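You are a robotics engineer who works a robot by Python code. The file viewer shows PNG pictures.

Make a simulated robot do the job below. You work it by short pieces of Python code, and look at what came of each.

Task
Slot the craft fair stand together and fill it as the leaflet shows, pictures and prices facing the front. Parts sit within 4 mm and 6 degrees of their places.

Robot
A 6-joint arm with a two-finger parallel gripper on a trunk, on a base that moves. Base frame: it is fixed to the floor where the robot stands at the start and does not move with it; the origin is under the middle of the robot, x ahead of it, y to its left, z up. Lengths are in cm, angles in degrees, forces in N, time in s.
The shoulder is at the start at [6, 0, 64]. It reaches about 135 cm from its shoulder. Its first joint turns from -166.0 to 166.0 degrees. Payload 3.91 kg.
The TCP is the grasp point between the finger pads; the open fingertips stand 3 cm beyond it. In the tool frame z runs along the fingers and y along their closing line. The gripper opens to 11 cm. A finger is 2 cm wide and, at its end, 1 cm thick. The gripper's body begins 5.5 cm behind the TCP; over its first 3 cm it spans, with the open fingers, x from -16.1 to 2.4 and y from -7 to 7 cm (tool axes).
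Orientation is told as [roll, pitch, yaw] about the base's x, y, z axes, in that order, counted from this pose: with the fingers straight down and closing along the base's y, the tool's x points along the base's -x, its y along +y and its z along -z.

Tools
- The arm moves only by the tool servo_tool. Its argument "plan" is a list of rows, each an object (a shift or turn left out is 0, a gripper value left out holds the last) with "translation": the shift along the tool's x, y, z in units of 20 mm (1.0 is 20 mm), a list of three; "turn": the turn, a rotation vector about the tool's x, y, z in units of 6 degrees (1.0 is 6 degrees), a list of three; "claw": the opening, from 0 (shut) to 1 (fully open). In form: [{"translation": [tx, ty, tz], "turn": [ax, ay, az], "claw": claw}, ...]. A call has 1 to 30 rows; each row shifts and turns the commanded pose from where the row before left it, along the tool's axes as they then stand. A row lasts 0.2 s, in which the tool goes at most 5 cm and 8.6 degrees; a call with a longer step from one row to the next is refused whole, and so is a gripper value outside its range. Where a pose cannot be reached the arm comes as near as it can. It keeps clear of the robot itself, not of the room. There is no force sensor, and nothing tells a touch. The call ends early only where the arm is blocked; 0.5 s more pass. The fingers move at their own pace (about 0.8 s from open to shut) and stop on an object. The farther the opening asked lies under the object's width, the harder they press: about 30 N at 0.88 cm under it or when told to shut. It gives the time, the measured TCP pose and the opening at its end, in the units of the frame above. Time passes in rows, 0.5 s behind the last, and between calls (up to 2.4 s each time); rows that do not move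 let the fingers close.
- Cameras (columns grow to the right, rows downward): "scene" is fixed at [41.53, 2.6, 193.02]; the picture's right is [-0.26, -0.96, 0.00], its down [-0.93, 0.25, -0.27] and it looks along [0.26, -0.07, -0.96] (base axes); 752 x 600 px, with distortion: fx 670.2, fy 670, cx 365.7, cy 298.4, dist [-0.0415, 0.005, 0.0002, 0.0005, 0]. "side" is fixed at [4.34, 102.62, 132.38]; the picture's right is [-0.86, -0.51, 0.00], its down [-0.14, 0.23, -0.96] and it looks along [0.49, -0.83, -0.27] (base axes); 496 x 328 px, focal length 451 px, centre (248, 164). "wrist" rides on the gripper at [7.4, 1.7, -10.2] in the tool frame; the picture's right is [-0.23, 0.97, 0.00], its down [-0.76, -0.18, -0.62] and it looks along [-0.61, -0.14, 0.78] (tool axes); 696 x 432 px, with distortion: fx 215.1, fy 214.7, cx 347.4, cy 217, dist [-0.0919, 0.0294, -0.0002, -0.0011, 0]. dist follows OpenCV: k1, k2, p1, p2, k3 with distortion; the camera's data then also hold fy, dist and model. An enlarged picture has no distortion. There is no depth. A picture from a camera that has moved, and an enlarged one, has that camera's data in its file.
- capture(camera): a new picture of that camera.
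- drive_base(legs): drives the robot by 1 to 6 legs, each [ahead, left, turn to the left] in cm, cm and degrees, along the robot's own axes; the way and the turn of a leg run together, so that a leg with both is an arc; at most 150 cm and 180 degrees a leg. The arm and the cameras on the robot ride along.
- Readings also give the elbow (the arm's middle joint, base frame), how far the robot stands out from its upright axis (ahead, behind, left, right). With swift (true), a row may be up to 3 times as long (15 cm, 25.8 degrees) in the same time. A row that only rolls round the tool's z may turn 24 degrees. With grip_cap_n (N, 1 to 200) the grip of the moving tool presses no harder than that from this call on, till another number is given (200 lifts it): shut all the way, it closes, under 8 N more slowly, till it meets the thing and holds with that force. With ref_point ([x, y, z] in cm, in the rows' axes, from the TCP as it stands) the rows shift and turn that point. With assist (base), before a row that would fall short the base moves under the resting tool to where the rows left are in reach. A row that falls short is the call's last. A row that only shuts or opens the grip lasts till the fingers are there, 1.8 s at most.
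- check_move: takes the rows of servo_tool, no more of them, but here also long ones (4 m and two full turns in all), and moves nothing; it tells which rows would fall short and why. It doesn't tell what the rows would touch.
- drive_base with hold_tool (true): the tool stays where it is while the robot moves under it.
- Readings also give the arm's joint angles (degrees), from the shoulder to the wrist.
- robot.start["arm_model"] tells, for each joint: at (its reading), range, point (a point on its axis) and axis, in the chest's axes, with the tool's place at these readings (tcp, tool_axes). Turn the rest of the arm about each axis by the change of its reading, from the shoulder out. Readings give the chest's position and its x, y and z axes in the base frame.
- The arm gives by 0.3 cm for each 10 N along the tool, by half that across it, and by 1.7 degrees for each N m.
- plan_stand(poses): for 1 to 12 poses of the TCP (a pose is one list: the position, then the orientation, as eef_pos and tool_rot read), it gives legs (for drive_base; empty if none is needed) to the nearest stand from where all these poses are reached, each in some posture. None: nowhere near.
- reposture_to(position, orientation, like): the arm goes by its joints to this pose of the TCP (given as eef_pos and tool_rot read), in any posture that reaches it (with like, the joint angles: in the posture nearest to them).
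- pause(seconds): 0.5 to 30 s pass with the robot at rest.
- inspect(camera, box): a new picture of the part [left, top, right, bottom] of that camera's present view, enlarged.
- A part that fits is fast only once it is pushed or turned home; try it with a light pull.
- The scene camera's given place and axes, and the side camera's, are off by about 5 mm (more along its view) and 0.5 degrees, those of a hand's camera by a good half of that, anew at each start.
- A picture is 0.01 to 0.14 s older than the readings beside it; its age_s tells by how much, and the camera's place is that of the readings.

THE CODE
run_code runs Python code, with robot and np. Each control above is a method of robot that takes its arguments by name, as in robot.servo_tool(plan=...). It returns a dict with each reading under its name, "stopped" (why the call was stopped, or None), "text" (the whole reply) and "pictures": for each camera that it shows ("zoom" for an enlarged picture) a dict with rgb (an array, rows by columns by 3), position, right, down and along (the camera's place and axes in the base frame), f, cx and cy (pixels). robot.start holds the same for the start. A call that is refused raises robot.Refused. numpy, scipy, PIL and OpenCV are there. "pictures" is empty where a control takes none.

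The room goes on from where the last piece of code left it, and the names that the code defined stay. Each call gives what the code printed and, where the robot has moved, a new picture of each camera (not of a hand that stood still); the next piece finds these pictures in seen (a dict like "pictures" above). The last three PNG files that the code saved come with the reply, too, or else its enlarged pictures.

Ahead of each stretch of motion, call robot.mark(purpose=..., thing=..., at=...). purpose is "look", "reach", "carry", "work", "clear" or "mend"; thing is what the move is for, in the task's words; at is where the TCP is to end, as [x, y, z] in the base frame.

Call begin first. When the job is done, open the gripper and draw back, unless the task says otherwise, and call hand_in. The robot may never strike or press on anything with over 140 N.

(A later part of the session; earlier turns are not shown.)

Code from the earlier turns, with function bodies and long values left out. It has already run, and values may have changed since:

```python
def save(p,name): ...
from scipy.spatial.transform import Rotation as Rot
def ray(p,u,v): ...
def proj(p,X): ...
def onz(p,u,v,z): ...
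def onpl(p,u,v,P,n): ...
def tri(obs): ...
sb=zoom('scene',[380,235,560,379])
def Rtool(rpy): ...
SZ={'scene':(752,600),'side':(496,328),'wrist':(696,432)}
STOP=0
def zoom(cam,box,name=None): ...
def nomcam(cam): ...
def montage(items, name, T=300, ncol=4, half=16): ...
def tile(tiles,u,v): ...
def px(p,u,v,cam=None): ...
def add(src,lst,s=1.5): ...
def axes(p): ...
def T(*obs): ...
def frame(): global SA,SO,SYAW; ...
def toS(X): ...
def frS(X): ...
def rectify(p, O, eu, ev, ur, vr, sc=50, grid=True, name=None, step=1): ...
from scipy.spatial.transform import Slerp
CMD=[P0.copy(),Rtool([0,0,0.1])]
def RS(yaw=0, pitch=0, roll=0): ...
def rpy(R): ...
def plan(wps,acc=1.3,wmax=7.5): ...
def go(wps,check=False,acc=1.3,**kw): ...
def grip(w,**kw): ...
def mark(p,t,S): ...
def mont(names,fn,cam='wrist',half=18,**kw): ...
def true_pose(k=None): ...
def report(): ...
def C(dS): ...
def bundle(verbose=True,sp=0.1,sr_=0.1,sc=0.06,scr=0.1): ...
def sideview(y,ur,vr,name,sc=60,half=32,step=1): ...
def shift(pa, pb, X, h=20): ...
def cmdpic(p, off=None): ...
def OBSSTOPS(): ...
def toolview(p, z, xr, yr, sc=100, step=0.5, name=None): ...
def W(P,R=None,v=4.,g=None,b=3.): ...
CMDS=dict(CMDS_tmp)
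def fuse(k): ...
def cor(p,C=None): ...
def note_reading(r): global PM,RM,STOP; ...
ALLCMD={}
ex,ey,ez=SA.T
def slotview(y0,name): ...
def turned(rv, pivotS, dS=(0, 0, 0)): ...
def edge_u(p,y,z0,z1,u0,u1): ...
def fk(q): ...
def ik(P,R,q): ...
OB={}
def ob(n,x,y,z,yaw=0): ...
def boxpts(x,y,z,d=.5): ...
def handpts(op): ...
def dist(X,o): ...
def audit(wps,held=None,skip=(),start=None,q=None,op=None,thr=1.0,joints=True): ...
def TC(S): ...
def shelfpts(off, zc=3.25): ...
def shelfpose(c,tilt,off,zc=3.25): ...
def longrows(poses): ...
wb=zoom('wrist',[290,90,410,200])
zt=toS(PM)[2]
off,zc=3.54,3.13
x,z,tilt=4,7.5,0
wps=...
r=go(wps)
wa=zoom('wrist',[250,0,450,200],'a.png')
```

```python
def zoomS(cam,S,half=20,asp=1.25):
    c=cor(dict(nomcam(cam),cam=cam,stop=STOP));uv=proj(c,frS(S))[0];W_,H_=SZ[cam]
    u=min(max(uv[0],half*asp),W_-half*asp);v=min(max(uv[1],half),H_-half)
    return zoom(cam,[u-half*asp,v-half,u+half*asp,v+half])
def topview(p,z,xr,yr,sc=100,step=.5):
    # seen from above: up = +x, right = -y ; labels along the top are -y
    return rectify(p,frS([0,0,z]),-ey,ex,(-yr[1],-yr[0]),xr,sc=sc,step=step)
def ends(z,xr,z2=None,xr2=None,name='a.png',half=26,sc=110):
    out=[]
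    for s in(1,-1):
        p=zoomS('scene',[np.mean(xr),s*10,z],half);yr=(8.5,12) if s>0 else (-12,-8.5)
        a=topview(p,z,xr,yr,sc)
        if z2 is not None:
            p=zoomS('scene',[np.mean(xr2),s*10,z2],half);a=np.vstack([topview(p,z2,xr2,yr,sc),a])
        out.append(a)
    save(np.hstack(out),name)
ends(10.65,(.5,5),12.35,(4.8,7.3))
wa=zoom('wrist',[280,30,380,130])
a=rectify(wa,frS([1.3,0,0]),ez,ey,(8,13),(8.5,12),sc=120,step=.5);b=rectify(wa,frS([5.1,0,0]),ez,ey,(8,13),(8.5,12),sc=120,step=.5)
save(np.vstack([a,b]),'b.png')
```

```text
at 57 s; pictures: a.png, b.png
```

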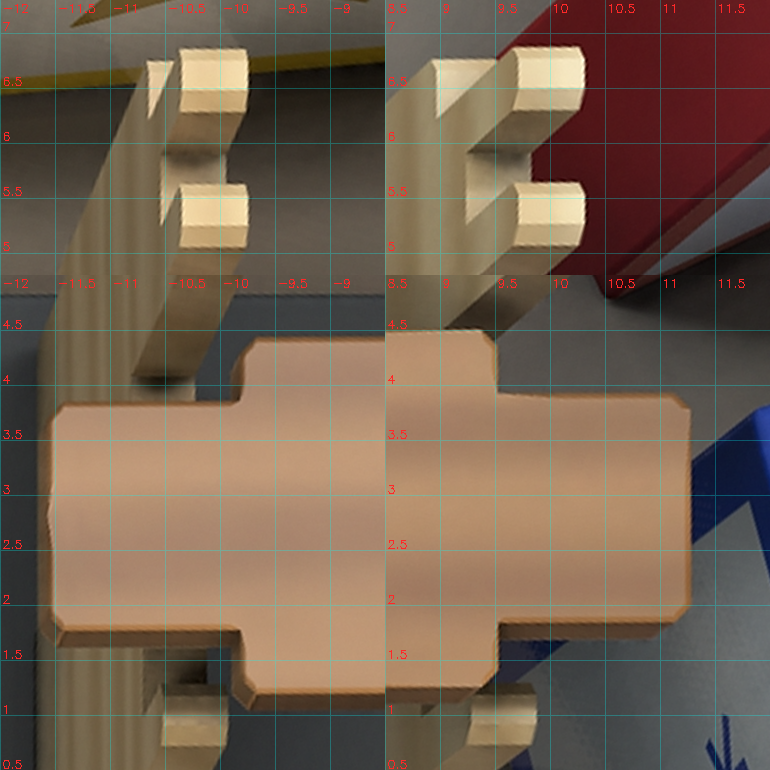

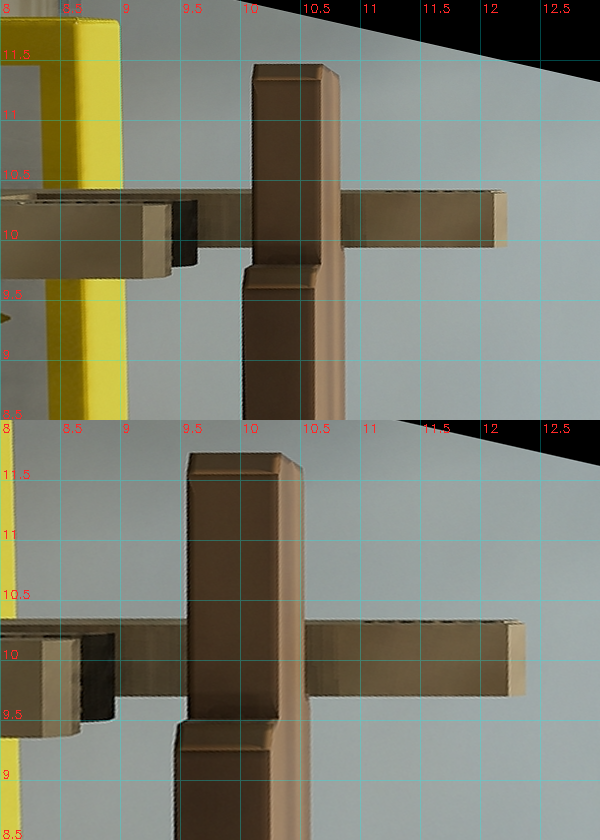

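```python
r=go([W(C([0.3,-0.12,0]),v=.5,b=0),W(C([1.1,-0.12,-0.1]),v=.4,b=.1),W(C([1.1,-0.12,-1.15]),v=.4)])
ends(9.5,(2,6))
wa=zoom('wrist',[280,30,380,130],'b.png')
```

```text
stop 35 t 58.2 S [0.835 3.532 9.358] meas-cmd [0.125 0.152 0.298] rot [-0.83  -0.219  0.051] grip 0.51 stopped None
at 58 s; pictures: scene, wrist, side, a.png, b.png
```

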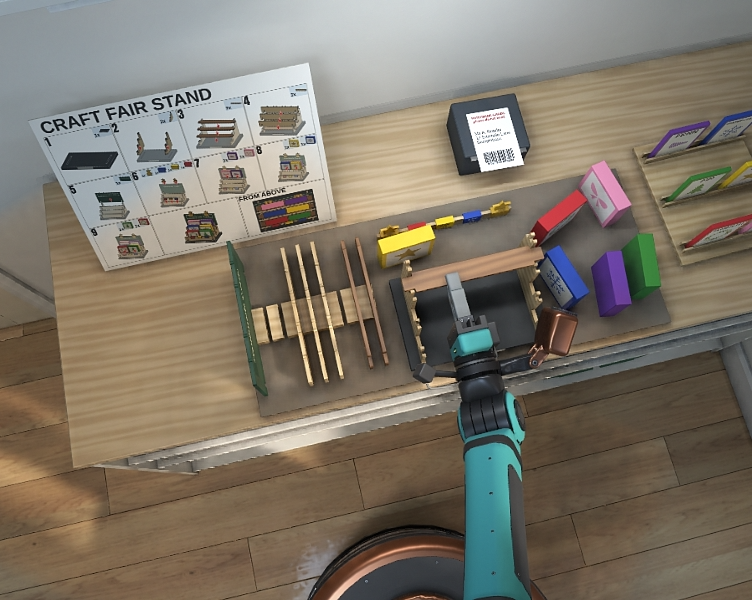

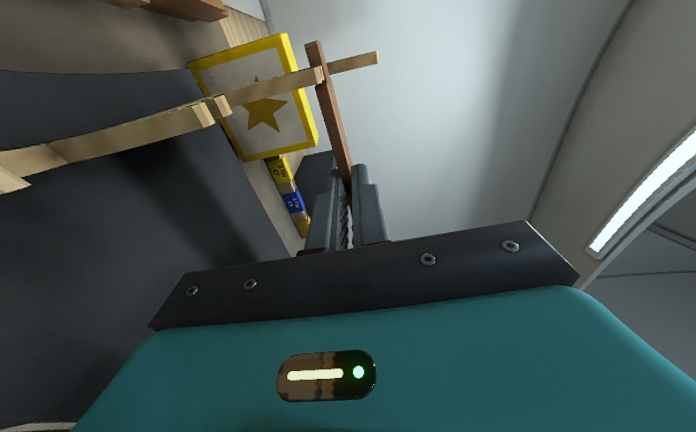

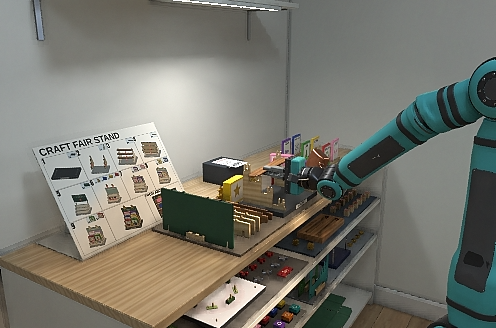

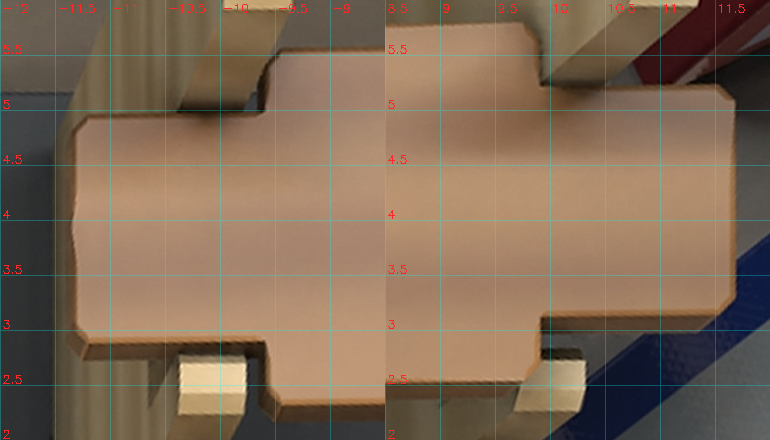

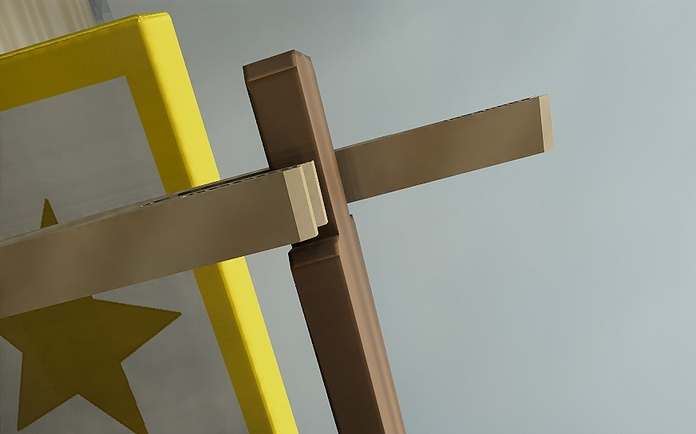

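```python
r=go([W(C([0,0.07,0.08]),v=.15)])
ends(9.6,(2,6))
wa=zoom('wrist',[280,30,380,130],'b.png')
```

```text
stop 36 t 58.6 S [0.827 3.486 9.331] meas-cmd [0.117 0.036 0.191] rot [-0.891 -0.215  0.057] grip 0.51 stopped None
at 59 s; pictures: scene, wrist, side, a.png, b.png
```

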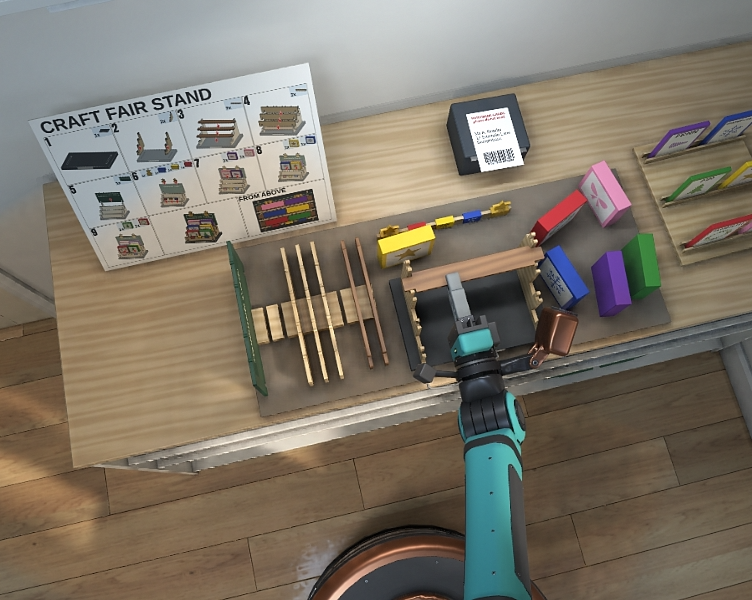

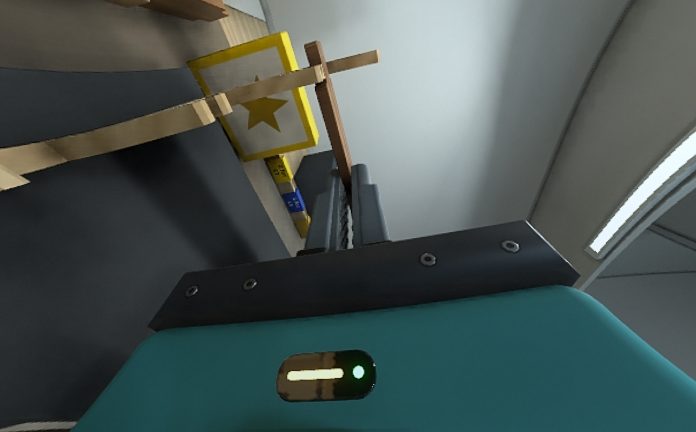

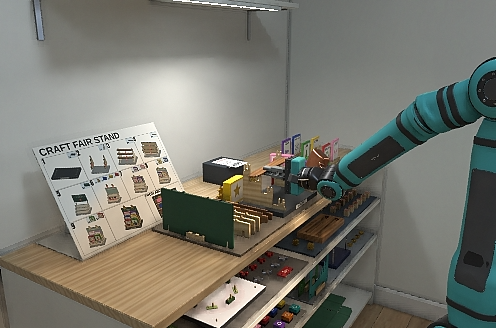

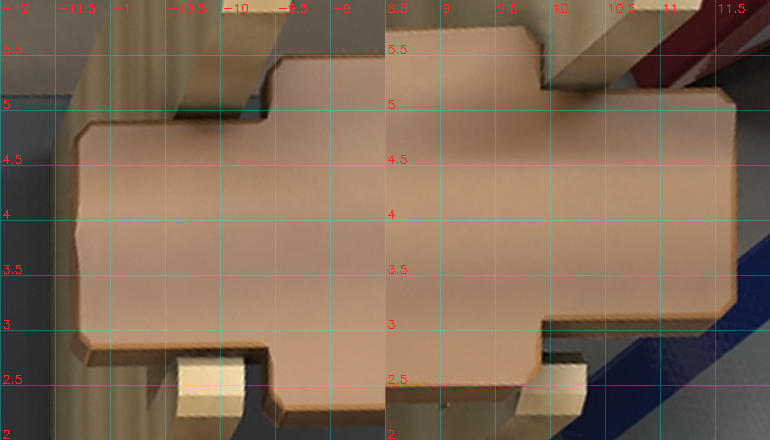

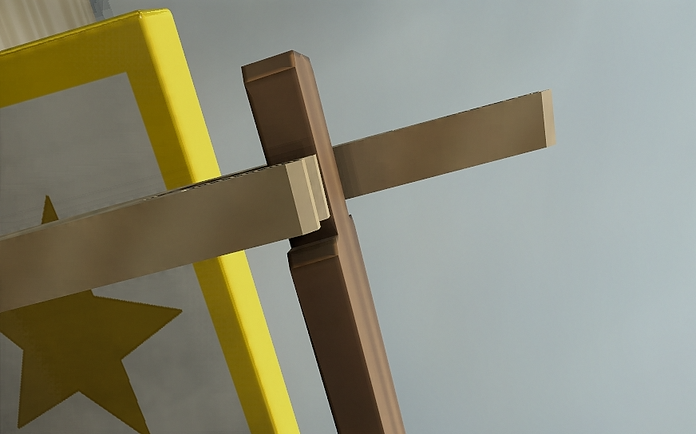

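```python
r=go([W(C([0,0.16,0.08]),v=.15)])
ends(9.6,(2,6))
wa=zoom('wrist',[280,30,380,130],'b.png')
```

```text
stop 37 t 59.2 S [0.747 3.71  9.277] meas-cmd [0.037 0.1   0.057] rot [-0.638 -0.129  0.04 ] grip 0.52 stopped None
at 59 s; pictures: scene, wrist, side, a.png, b.png
```

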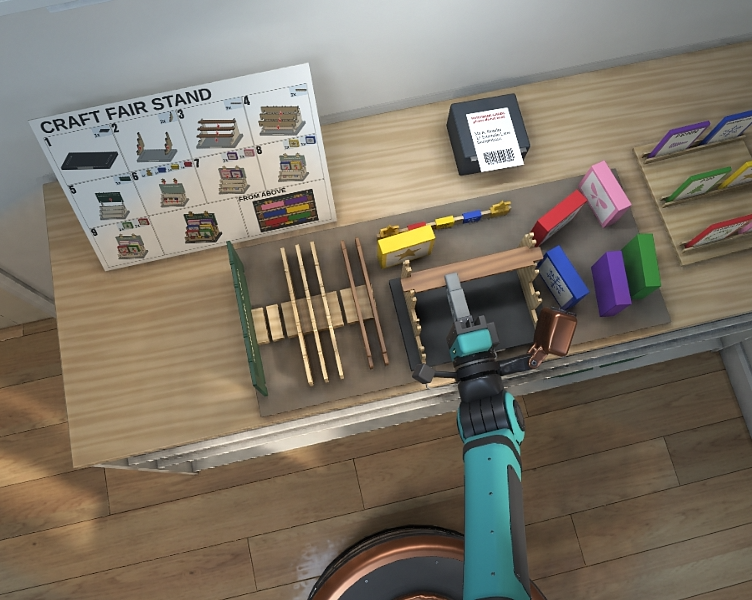

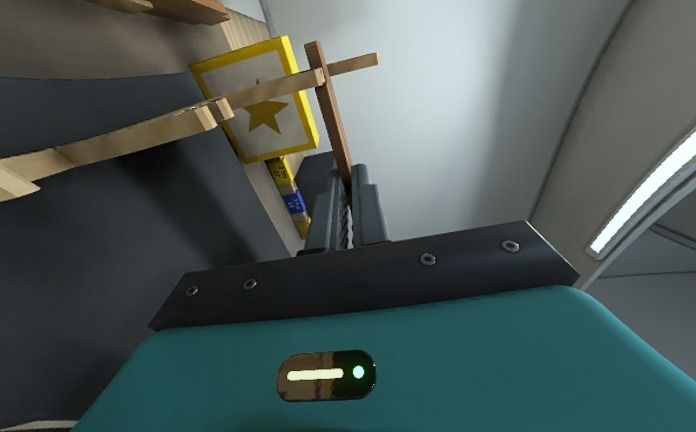

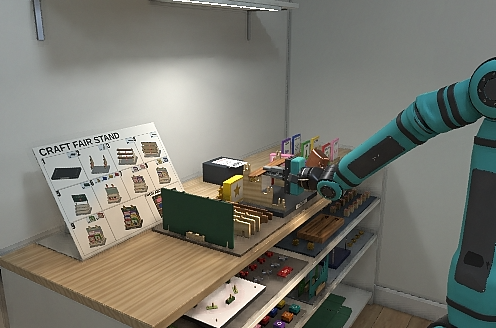

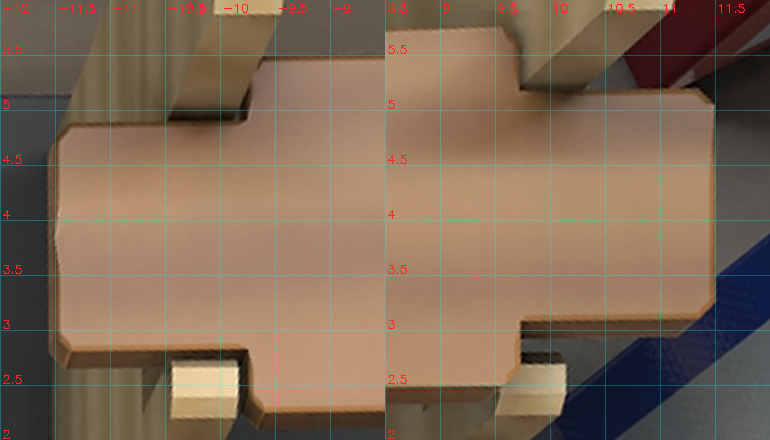

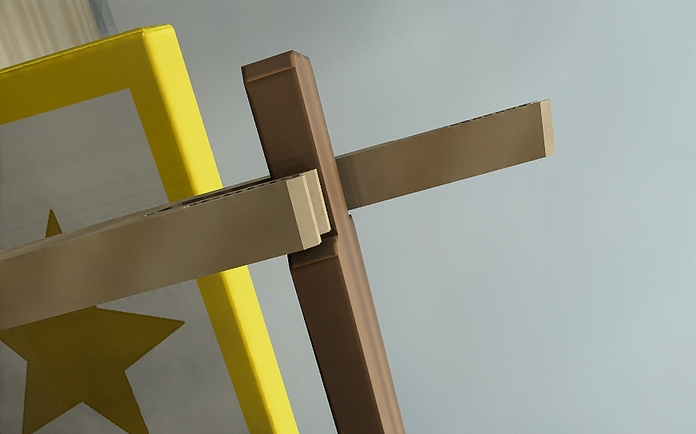

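```python
Pa,Ra=CMD[0].copy(),CMD[1].copy()
P,R=turned([-2.2,0,0],[4,10,9.2],[0,0.03,0])
r=go([W(P,R,v=.4)])
ends(9.35,(2,6))
wa=zoom('wrist',[280,30,380,130],'b.png')
sc1=zoom('scene',[380,235,560,379])
for X in([-8,12.2,0],[8,12.2,0],[-8,-12.2,0]): print(shift(sb,sc1,frS(X),h=16))
```

```text
stop 38 t 60.2 S [0.733 3.759 9.579] meas-cmd [0.023 0.113 0.113] rot [ 0.344  0.181 -0.069] grip 0.51 stopped None
(array([0.008, 0.029], dtype=float32), 0.805)
(array([ 0.009, -0.018], dtype=float32), 0.943)
None
at 60 s; pictures: scene, wrist, side, a.png, b.png
```

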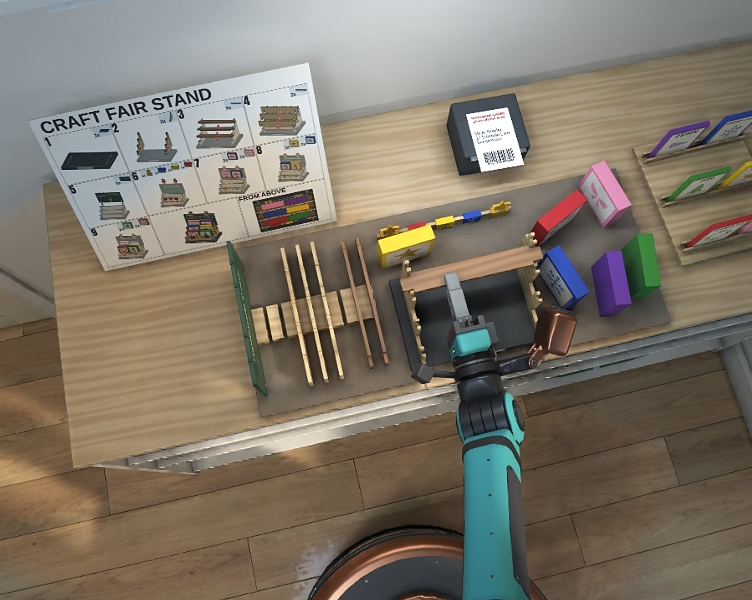

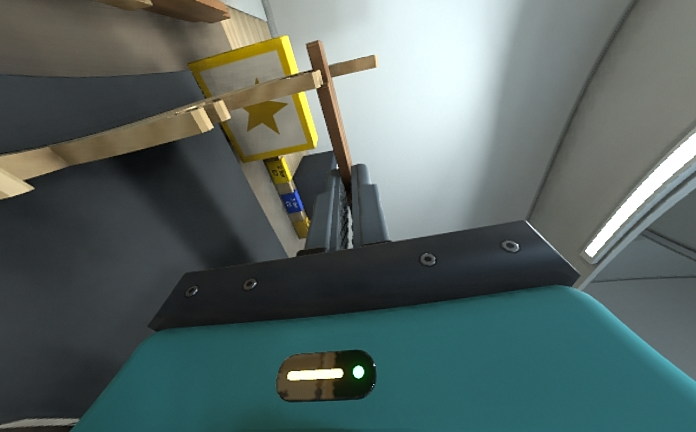

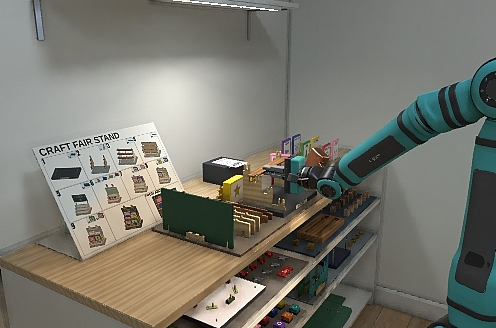

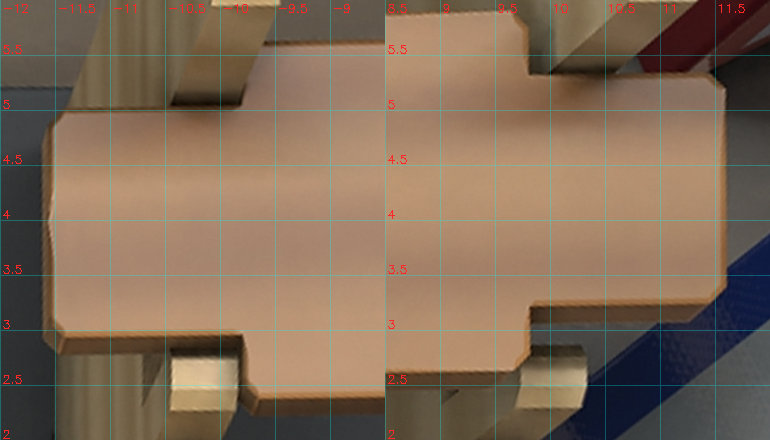

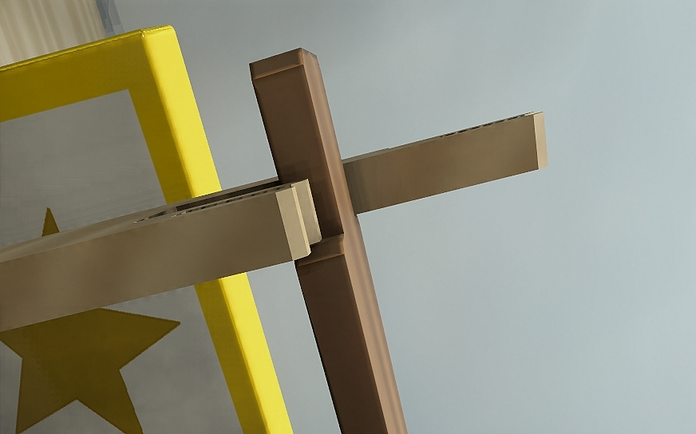

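```python
r=go([W(Pa+SA@[0,0.0,-0.15],Ra,v=.4,b=0),W(Pa+SA@[0,-0.03,-0.55],Ra,v=.3)])
ends(9.05,(2,6))
wa=zoom('wrist',[280,30,380,130],'b.png')
```

```text
stop 39 t 61.8 S [0.738 3.678 8.842] meas-cmd [0.028 0.098 0.172] rot [-0.164 -0.024 -0.005] grip 0.51 stopped None
at 62 s; pictures: scene, wrist, side, a.png, b.png
```

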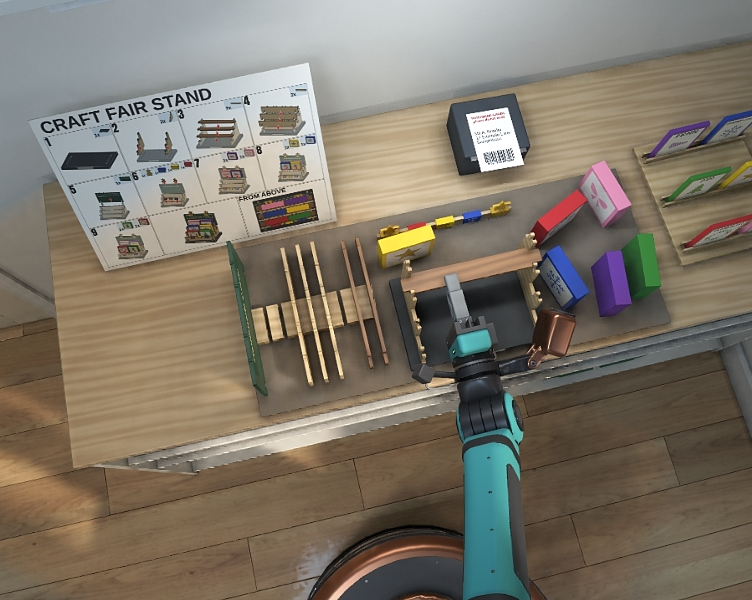

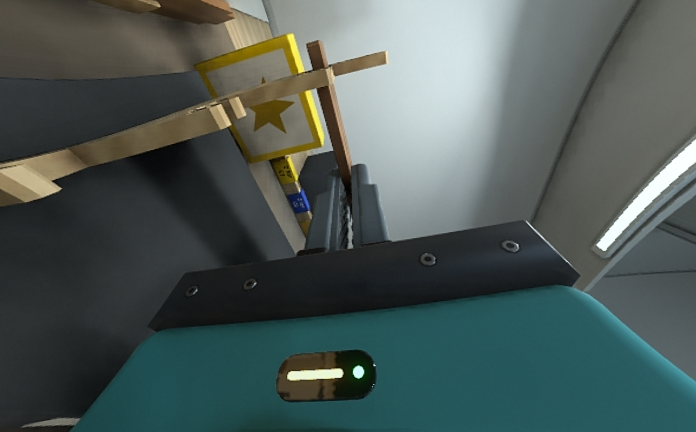

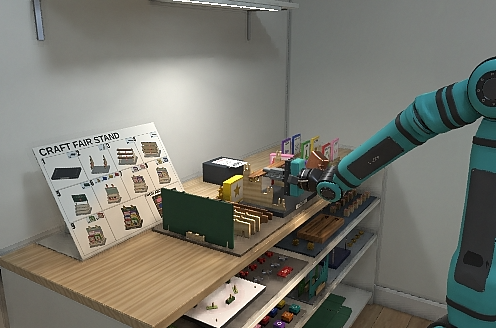

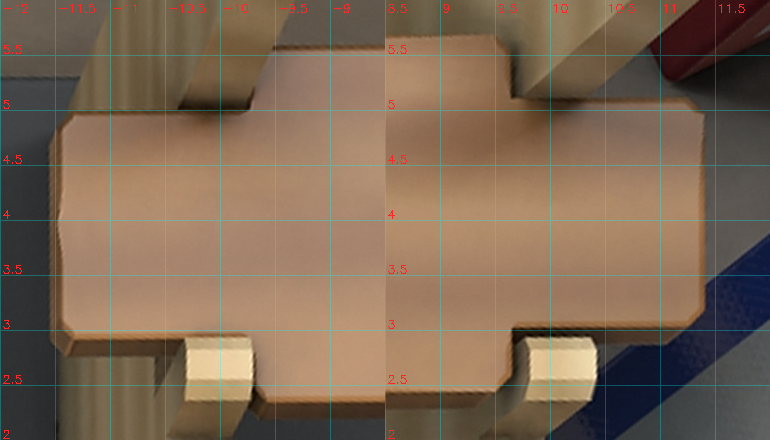

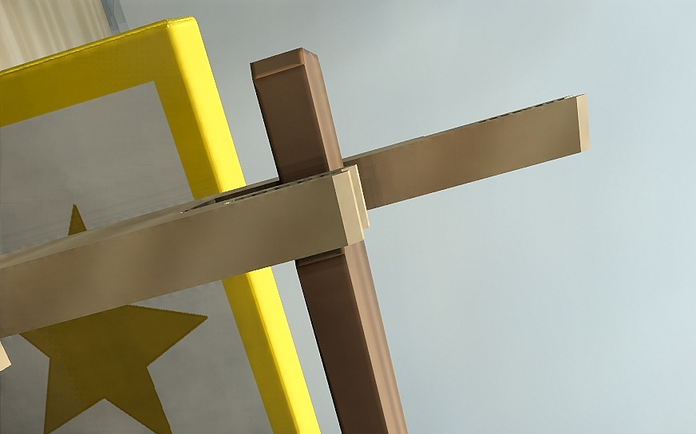

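```python
r=go([W(C([0,-0.03,-1.38]),v=.5)])
mark('clear','shelf',[-3,3.6,8])
r=grip(1.4)
ends(7.8,(2,6))
pc=sideview(10.3,(-9,9),(-1,14),'b.png',half=28)
```

```text
stop 40 t 62.7 S [0.939 3.532 7.454] meas-cmd [ 0.229 -0.018  0.164] rot [-0.083 -0.267 -0.049] grip 0.51 stopped None
stop 41 t 63.2 S [0.914 3.544 7.287] meas-cmd [ 0.204 -0.006 -0.003] rot [ 0.027  0.113 -0.044] grip 1.39 stopped None
at 63 s; pictures: scene, wrist, side, a.png, b.png
```

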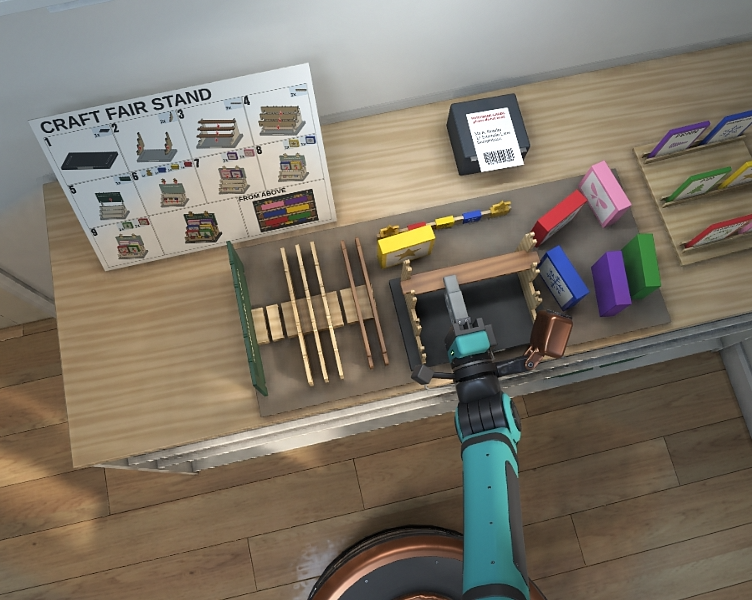

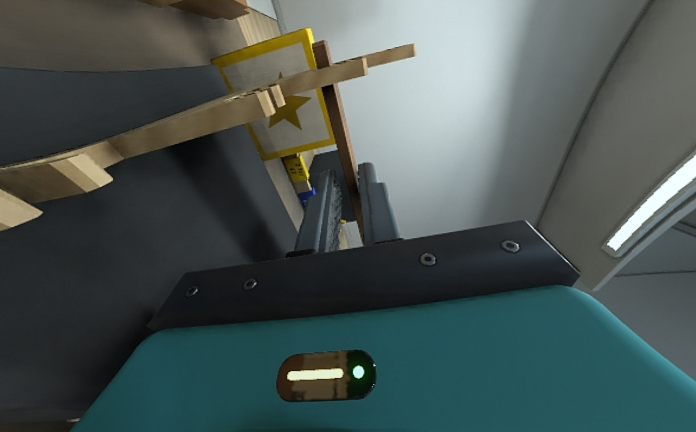

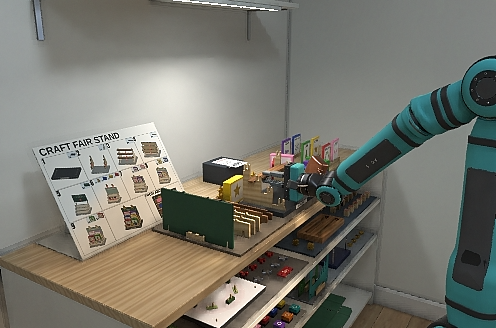

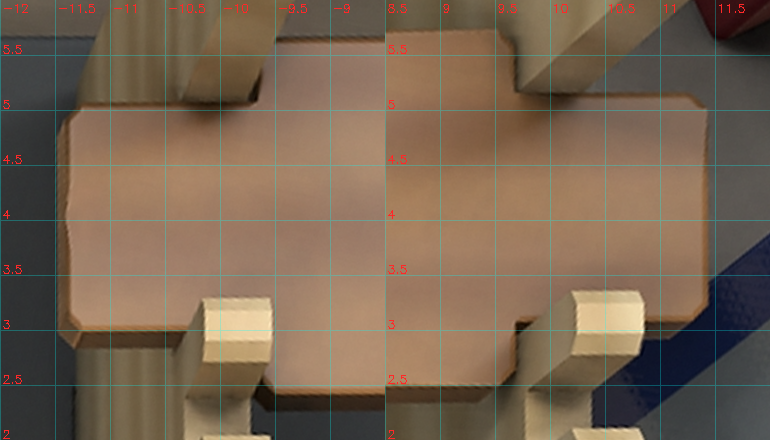

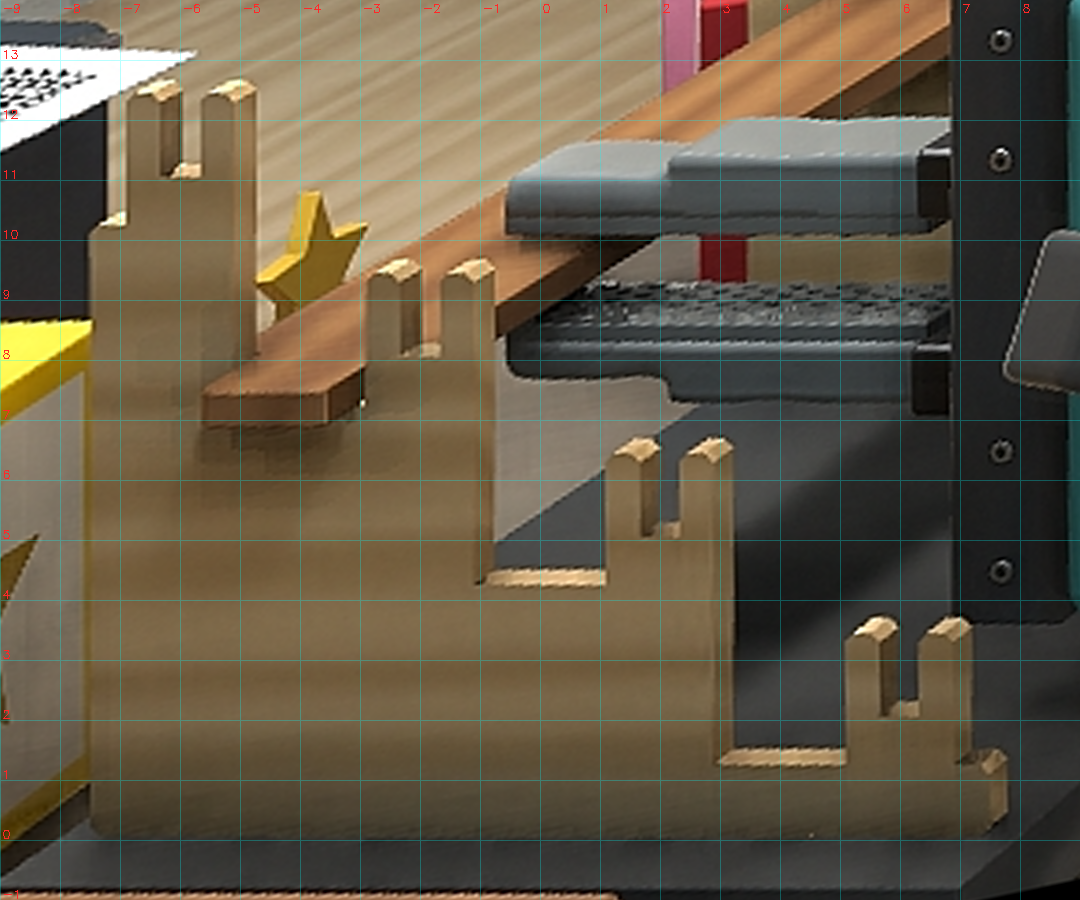

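```python
ob('sh2',(2.4,5.6),(-9.65,9.65),(7.2,7.8));ob('sh2t',(3,5),(-11.4,11.4),(7.2,7.8))
def mid(Ra,Rb,t): return Slerp([0,1],Rot.from_matrix([Ra,Rb]))(t).as_matrix()
Rh=CMD[1].copy()
mark('reach','shelf',[-2.3,16,3])
wps=[W(C([-3,0,0.1]),v=1.5,b=1),W(TC([-4.5,5,12.5]),mid(Rh,RS(),.3),b=3),W(TC([-3,15.9,12.5]),mid(Rh,RS(),.93),b=3),W(TC([-2.3,15.95,8.5]),RS(),b=1),W(TC([-2.3,15.95,5.6]),v=2)]
audit(wps)
audit([W(TC([-2.3,15.95,3]))],start=(TC([-2.3,15.95,5.6]),RS()),joints=False)
```

```text
22 rows; near: [(('f+', 'sh2'), (0.38, 0.0)), (('f+', 'sh2t'), (0.38, 0.0)), (('f-', 'sh2'), (0.38, 1.0)), (('f-', 'sh2t'), (0.4, 0.7))]
  q end [  6.   0.   0. 110.   0.  70.  -4.] min [  6. -12.   0. 107.   0.  40. -67.] max [ 30.   0.   0. 139. 149.  73.  -3.] maxstep [ 3.  2.  0.  2. 14.  4.  8.]
3 rows; near: [(('f+', 's0'), (0.33, 3.0)), (('f-', 's0'), (0.47, 3.0)), (('f+', 's1'), (0.63, 3.0)), (('body', 'forkL2a'), (0.8, 1.7))]
at 63 s; pictures: none, as the robot has not moved
```

```python
r=go(wps)
def rackview(ztop,name='a.png',xr=(-1.5,9)):
    wa=zoom('wrist',[280,0,400,110]);wb=zoom('wrist',[280,85,400,195]);zt=toS(PM)[2]
    a=toolview(wa,zt-ztop,xr,(-4,4),sc=80);b=toolview(wb,zt-ztop,xr,(-4,4),sc=80)
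    m=(toolview(dict(wb,rgb=np.full_like(wb['rgb'],255)),zt-ztop,xr,(-4,4),sc=80)[...,0]>170)
    a[m]=b[m];save(a,name)
rackview(1.42)
```

```text
stop 42 t 68.1 S [-2.399 16.164  5.405] meas-cmd [-0.039  0.254 -0.005] rot [-0.043  0.111 -0.236] grip 1.39 stopped None
at 68 s; pictures: scene, wrist, side, a.png
```

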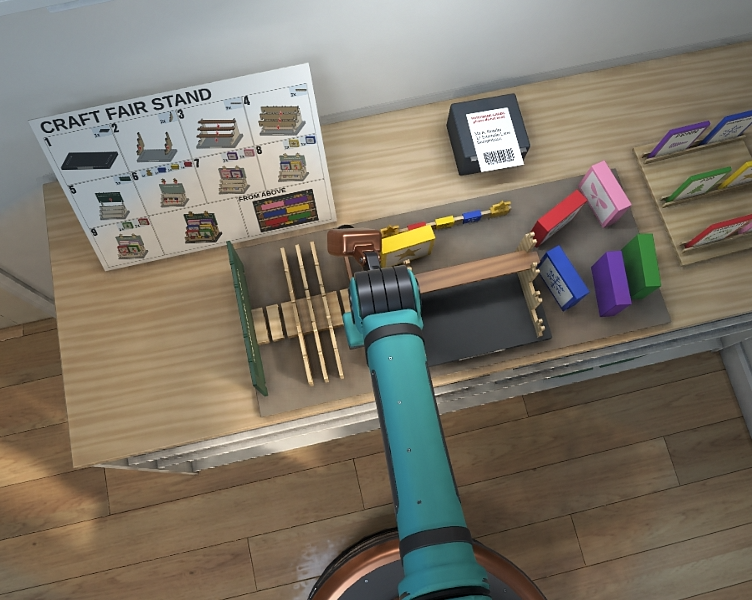

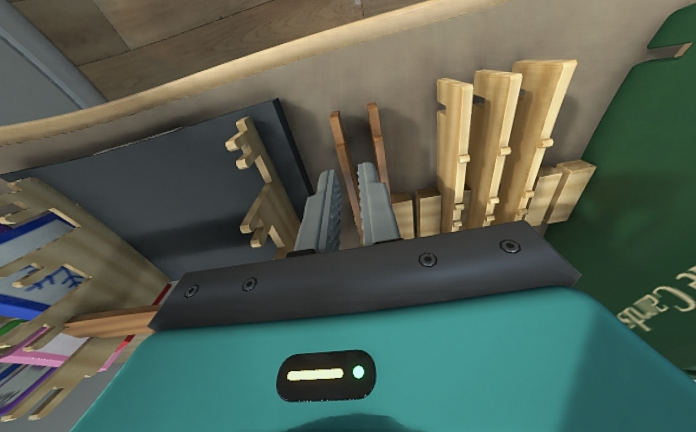

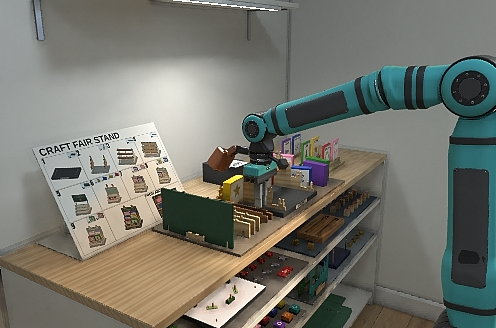

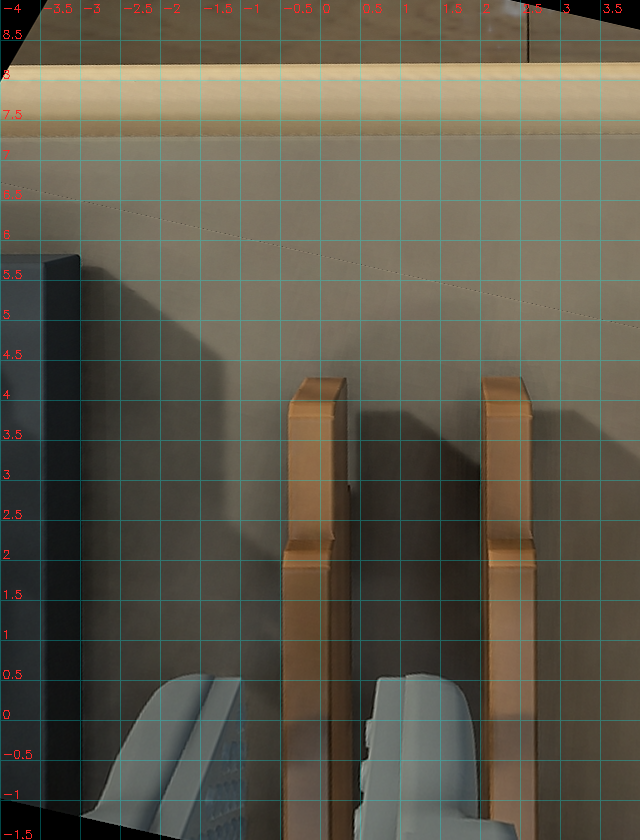

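```python
P,R=turned([0,0,.15],toS(CMD[0]),[0,-.16,-.6])
r=go([W(P,R,v=1,b=0),W(P-1.8*ez,R,v=1.2)])
r=grip(0)
assert .45<r['grip_width']<.65
rackview(1.42,'c.png',xr=(-1.5,5))
off,zc=7.5,toS(PM)[2]+.18
mark('carry','shelf',[-3.1,7.5,4.7])
x,z,tilt=0,4.5,4
del OB['s0']
wps=[W(C([0,0,3]),v=1.5,b=0),W(C([0,0,14.5]),b=5),W(*shelfpose([x-3,0,z+10],tilt,off,zc),b=3),W(*shelfpose([x-1.2,-.1,z+2.9],tilt,off,zc),v=2)]
st,q=audit(wps,held=(shelfpts(off,zc),.6),skip=('rack','mat'))
audit([W(*shelfpose([x,0,z+2.9],tilt,off,zc),v=.5,b=0),W(*shelfpose([x,0,z+.07],tilt,off,zc),v=.5)],start=st,q=q,op=1.4)
```

```text
stop 43 t 69.1 S [-2.332 15.871  3.055] meas-cmd [0.028 0.121 0.045] rot [-0.036  0.195 -0.408] grip 1.39 stopped None
stop 44 t 69.7 S [-2.331 15.934  3.036] meas-cmd [0.029 0.184 0.026] rot [-0.034  0.095  0.12 ] grip 0.48 stopped None
26 rows; near: [(('held', 'forkR2a'), (0.68, 26.0)), (('held', 'forkL1b'), (0.69, 26.0)), (('held', 'forkR1b'), (0.69, 26.0)), (('held', 'forkL2a'), (0.71, 26.0)), (('held', 'table'), (0.78, 0.0)), (('held', 'forkL1a'), (0.78, 26.0)), (('held', 'forkR1a'), (0.78, 26.0)), (('body', 'forkL2a'), (0.79, 0.7))]
  q end [ 22. -12.   0. 142. 148.  40. -66.] min [  6. -18.   0. 102.   0.  31. -66.] max [ 25.   1.   0. 142. 148.  79.  -1.] maxstep [ 2.  2.  0.  3. 15.  4. 10.]
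9 rows; near: []
  q end [ 21.  -9.   0. 142. 151.  43. -70.] min [ 21. -12.   0. 141. 148.  40. -70.] max [ 22.  -9.   0. 142. 151.  43. -66.] maxstep [0. 0. 0. 0. 0. 1. 0.]
at 70 s; pictures: scene, wrist, side, c.png
```

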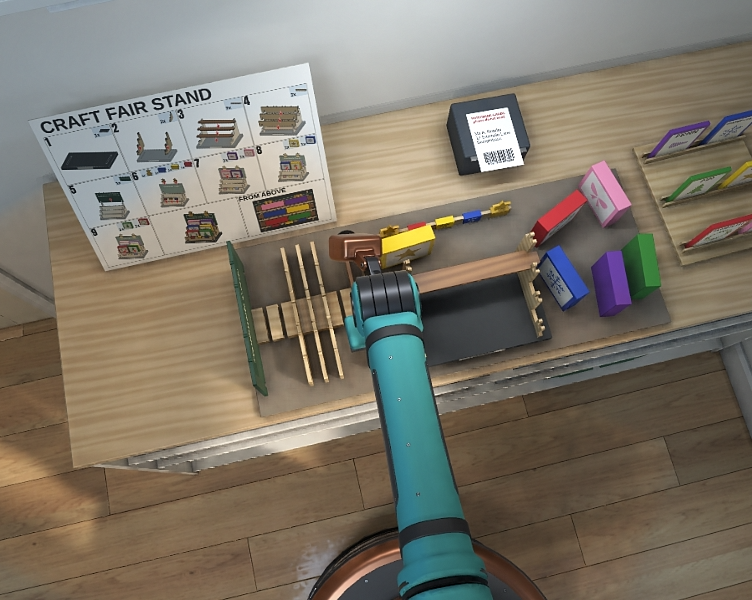

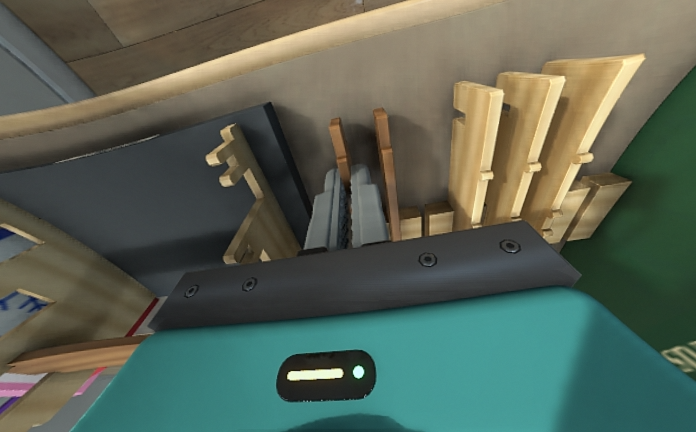

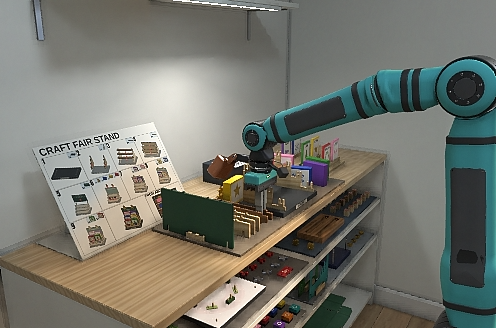

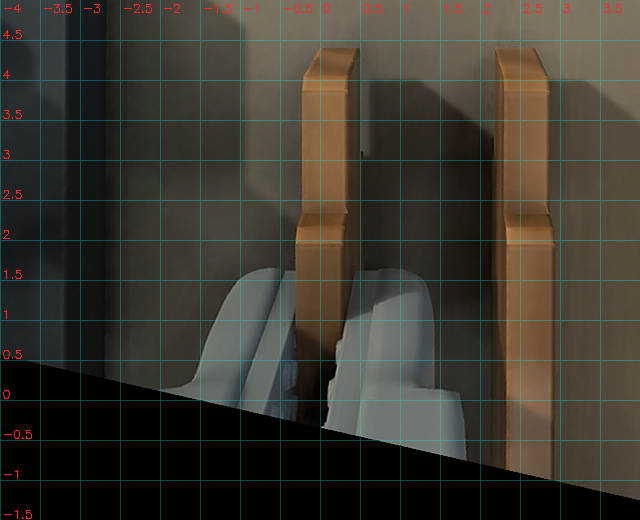

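```python
off=7.53
wps=[W(C([0,0,3]),v=1.5,b=0),W(C([0,0,14.5]),b=5),W(*shelfpose([x-3,0,z+10],tilt,off,zc),b=3),W(*shelfpose([x-1.2,-.1,z+2.8],tilt,off,zc),v=2)]
r=go(wps);print(r['joint angles'])
ends(7.55,(-3.5,1),9.35,(.8,3.3))
wa=zoom('wrist',[290,70,390,170])
a=rectify(wa,frS([-2.7,0,0]),ez,ey,(5,10),(8.5,12),sc=120,step=.5);b=rectify(wa,frS([1.1,0,0]),ez,ey,(5,10),(8.5,12),sc=120,step=.5)
save(np.vstack([a,b]),'b.png')
```

```text
stop 45 t 75.4 S [-4.571  7.525  7.379] meas-cmd [-0.103  0.135  0.045] rot [-0.226 -0.059 -0.049] grip 0.48 stopped None
[21.7, -12.2, 0.0, 141.8, 148.4, 39.9, -66.5]
at 75 s; pictures: scene, wrist, side, a.png, b.png
```

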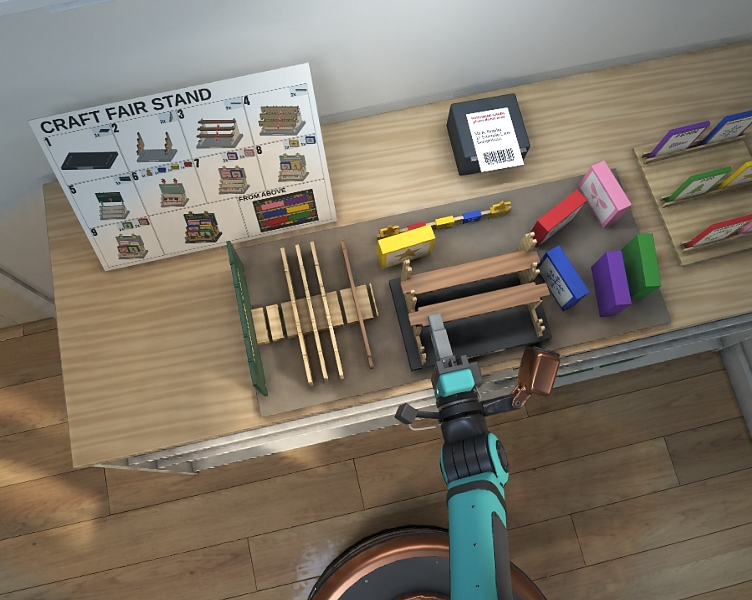

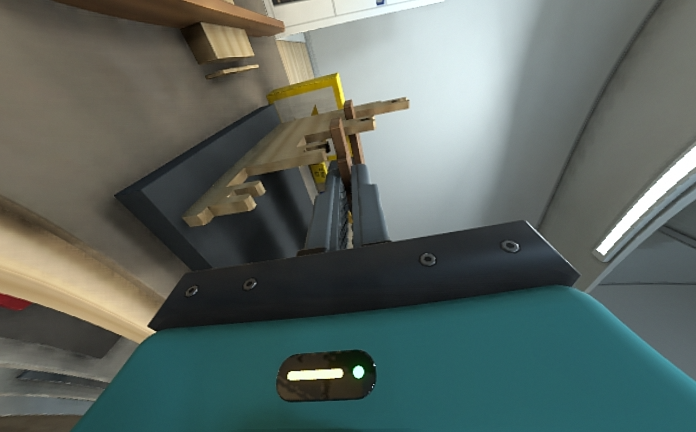

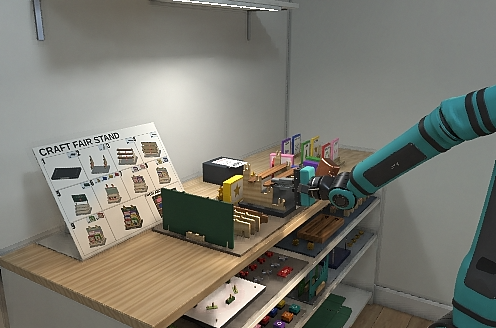

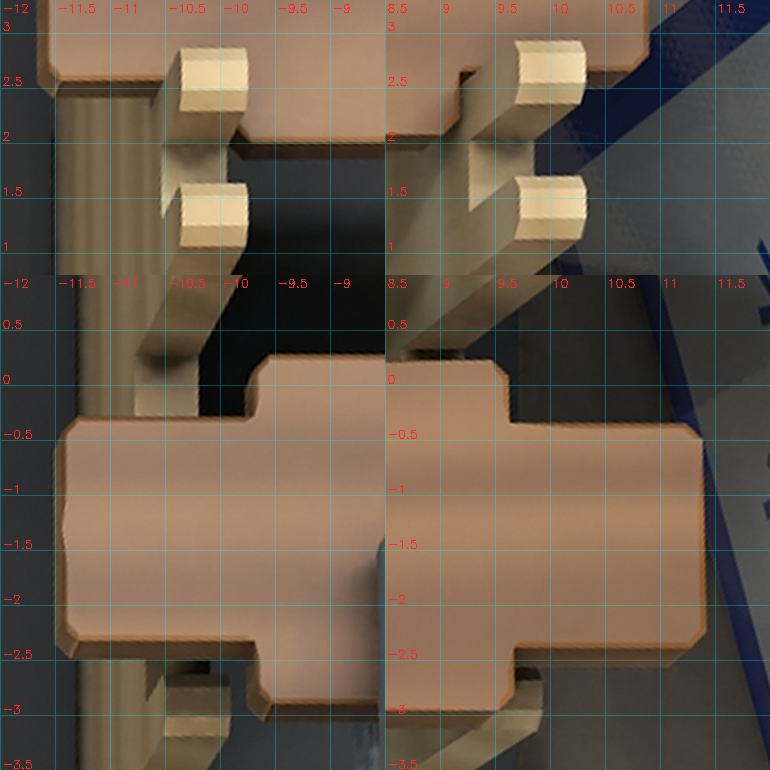

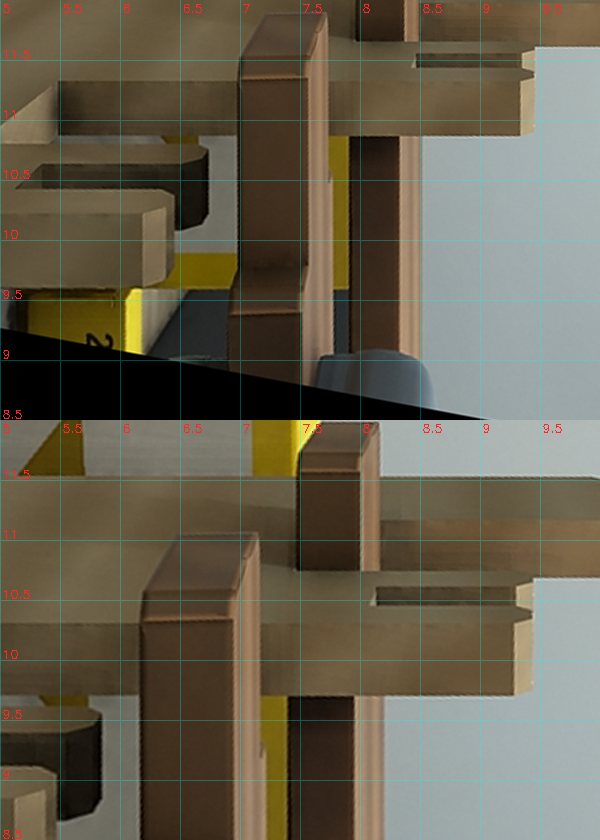

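```python
def wiggle(dx,dy,yaw,cz,c,dz):
    # c: the shelf's present centre; dz: drop that brings its underside 0.45 above the fork tips
    def ps(roll,d,yw=yaw): return turned([roll,0,yw],c,d)
    return [W(*ps(-1.0,[dx,dy,dz]),v=.5,b=.05),W(*ps(-2,[dx,dy-.13,dz-.1]),v=.3,b=0),W(*ps(-2,[dx,dy-.13,dz-.5]),v=.3,b=0),
            W(*ps(-2,[dx,dy+.14,dz-.5]),v=.15,b=0),W(*ps(0,[dx,dy+.14,dz-1.0]),v=.3,b=0),W(*ps(0,[dx,dy+.03,dz-1.3]),v=.3)]
r=go(wiggle(1.32,0,.25,0,[-1.35,0,7.2],-.15))
ends(6.1,(-2,2))
wa=zoom('wrist',[290,70,390,170],'b.png')
```

```text
stop 46 t 78.3 S [-3.104  7.455  5.97 ] meas-cmd [0.077 0.049 0.086] rot [-0.063  0.205 -0.228] grip 0.48 stopped None
at 78 s; pictures: scene, wrist, side, a.png, b.png
```

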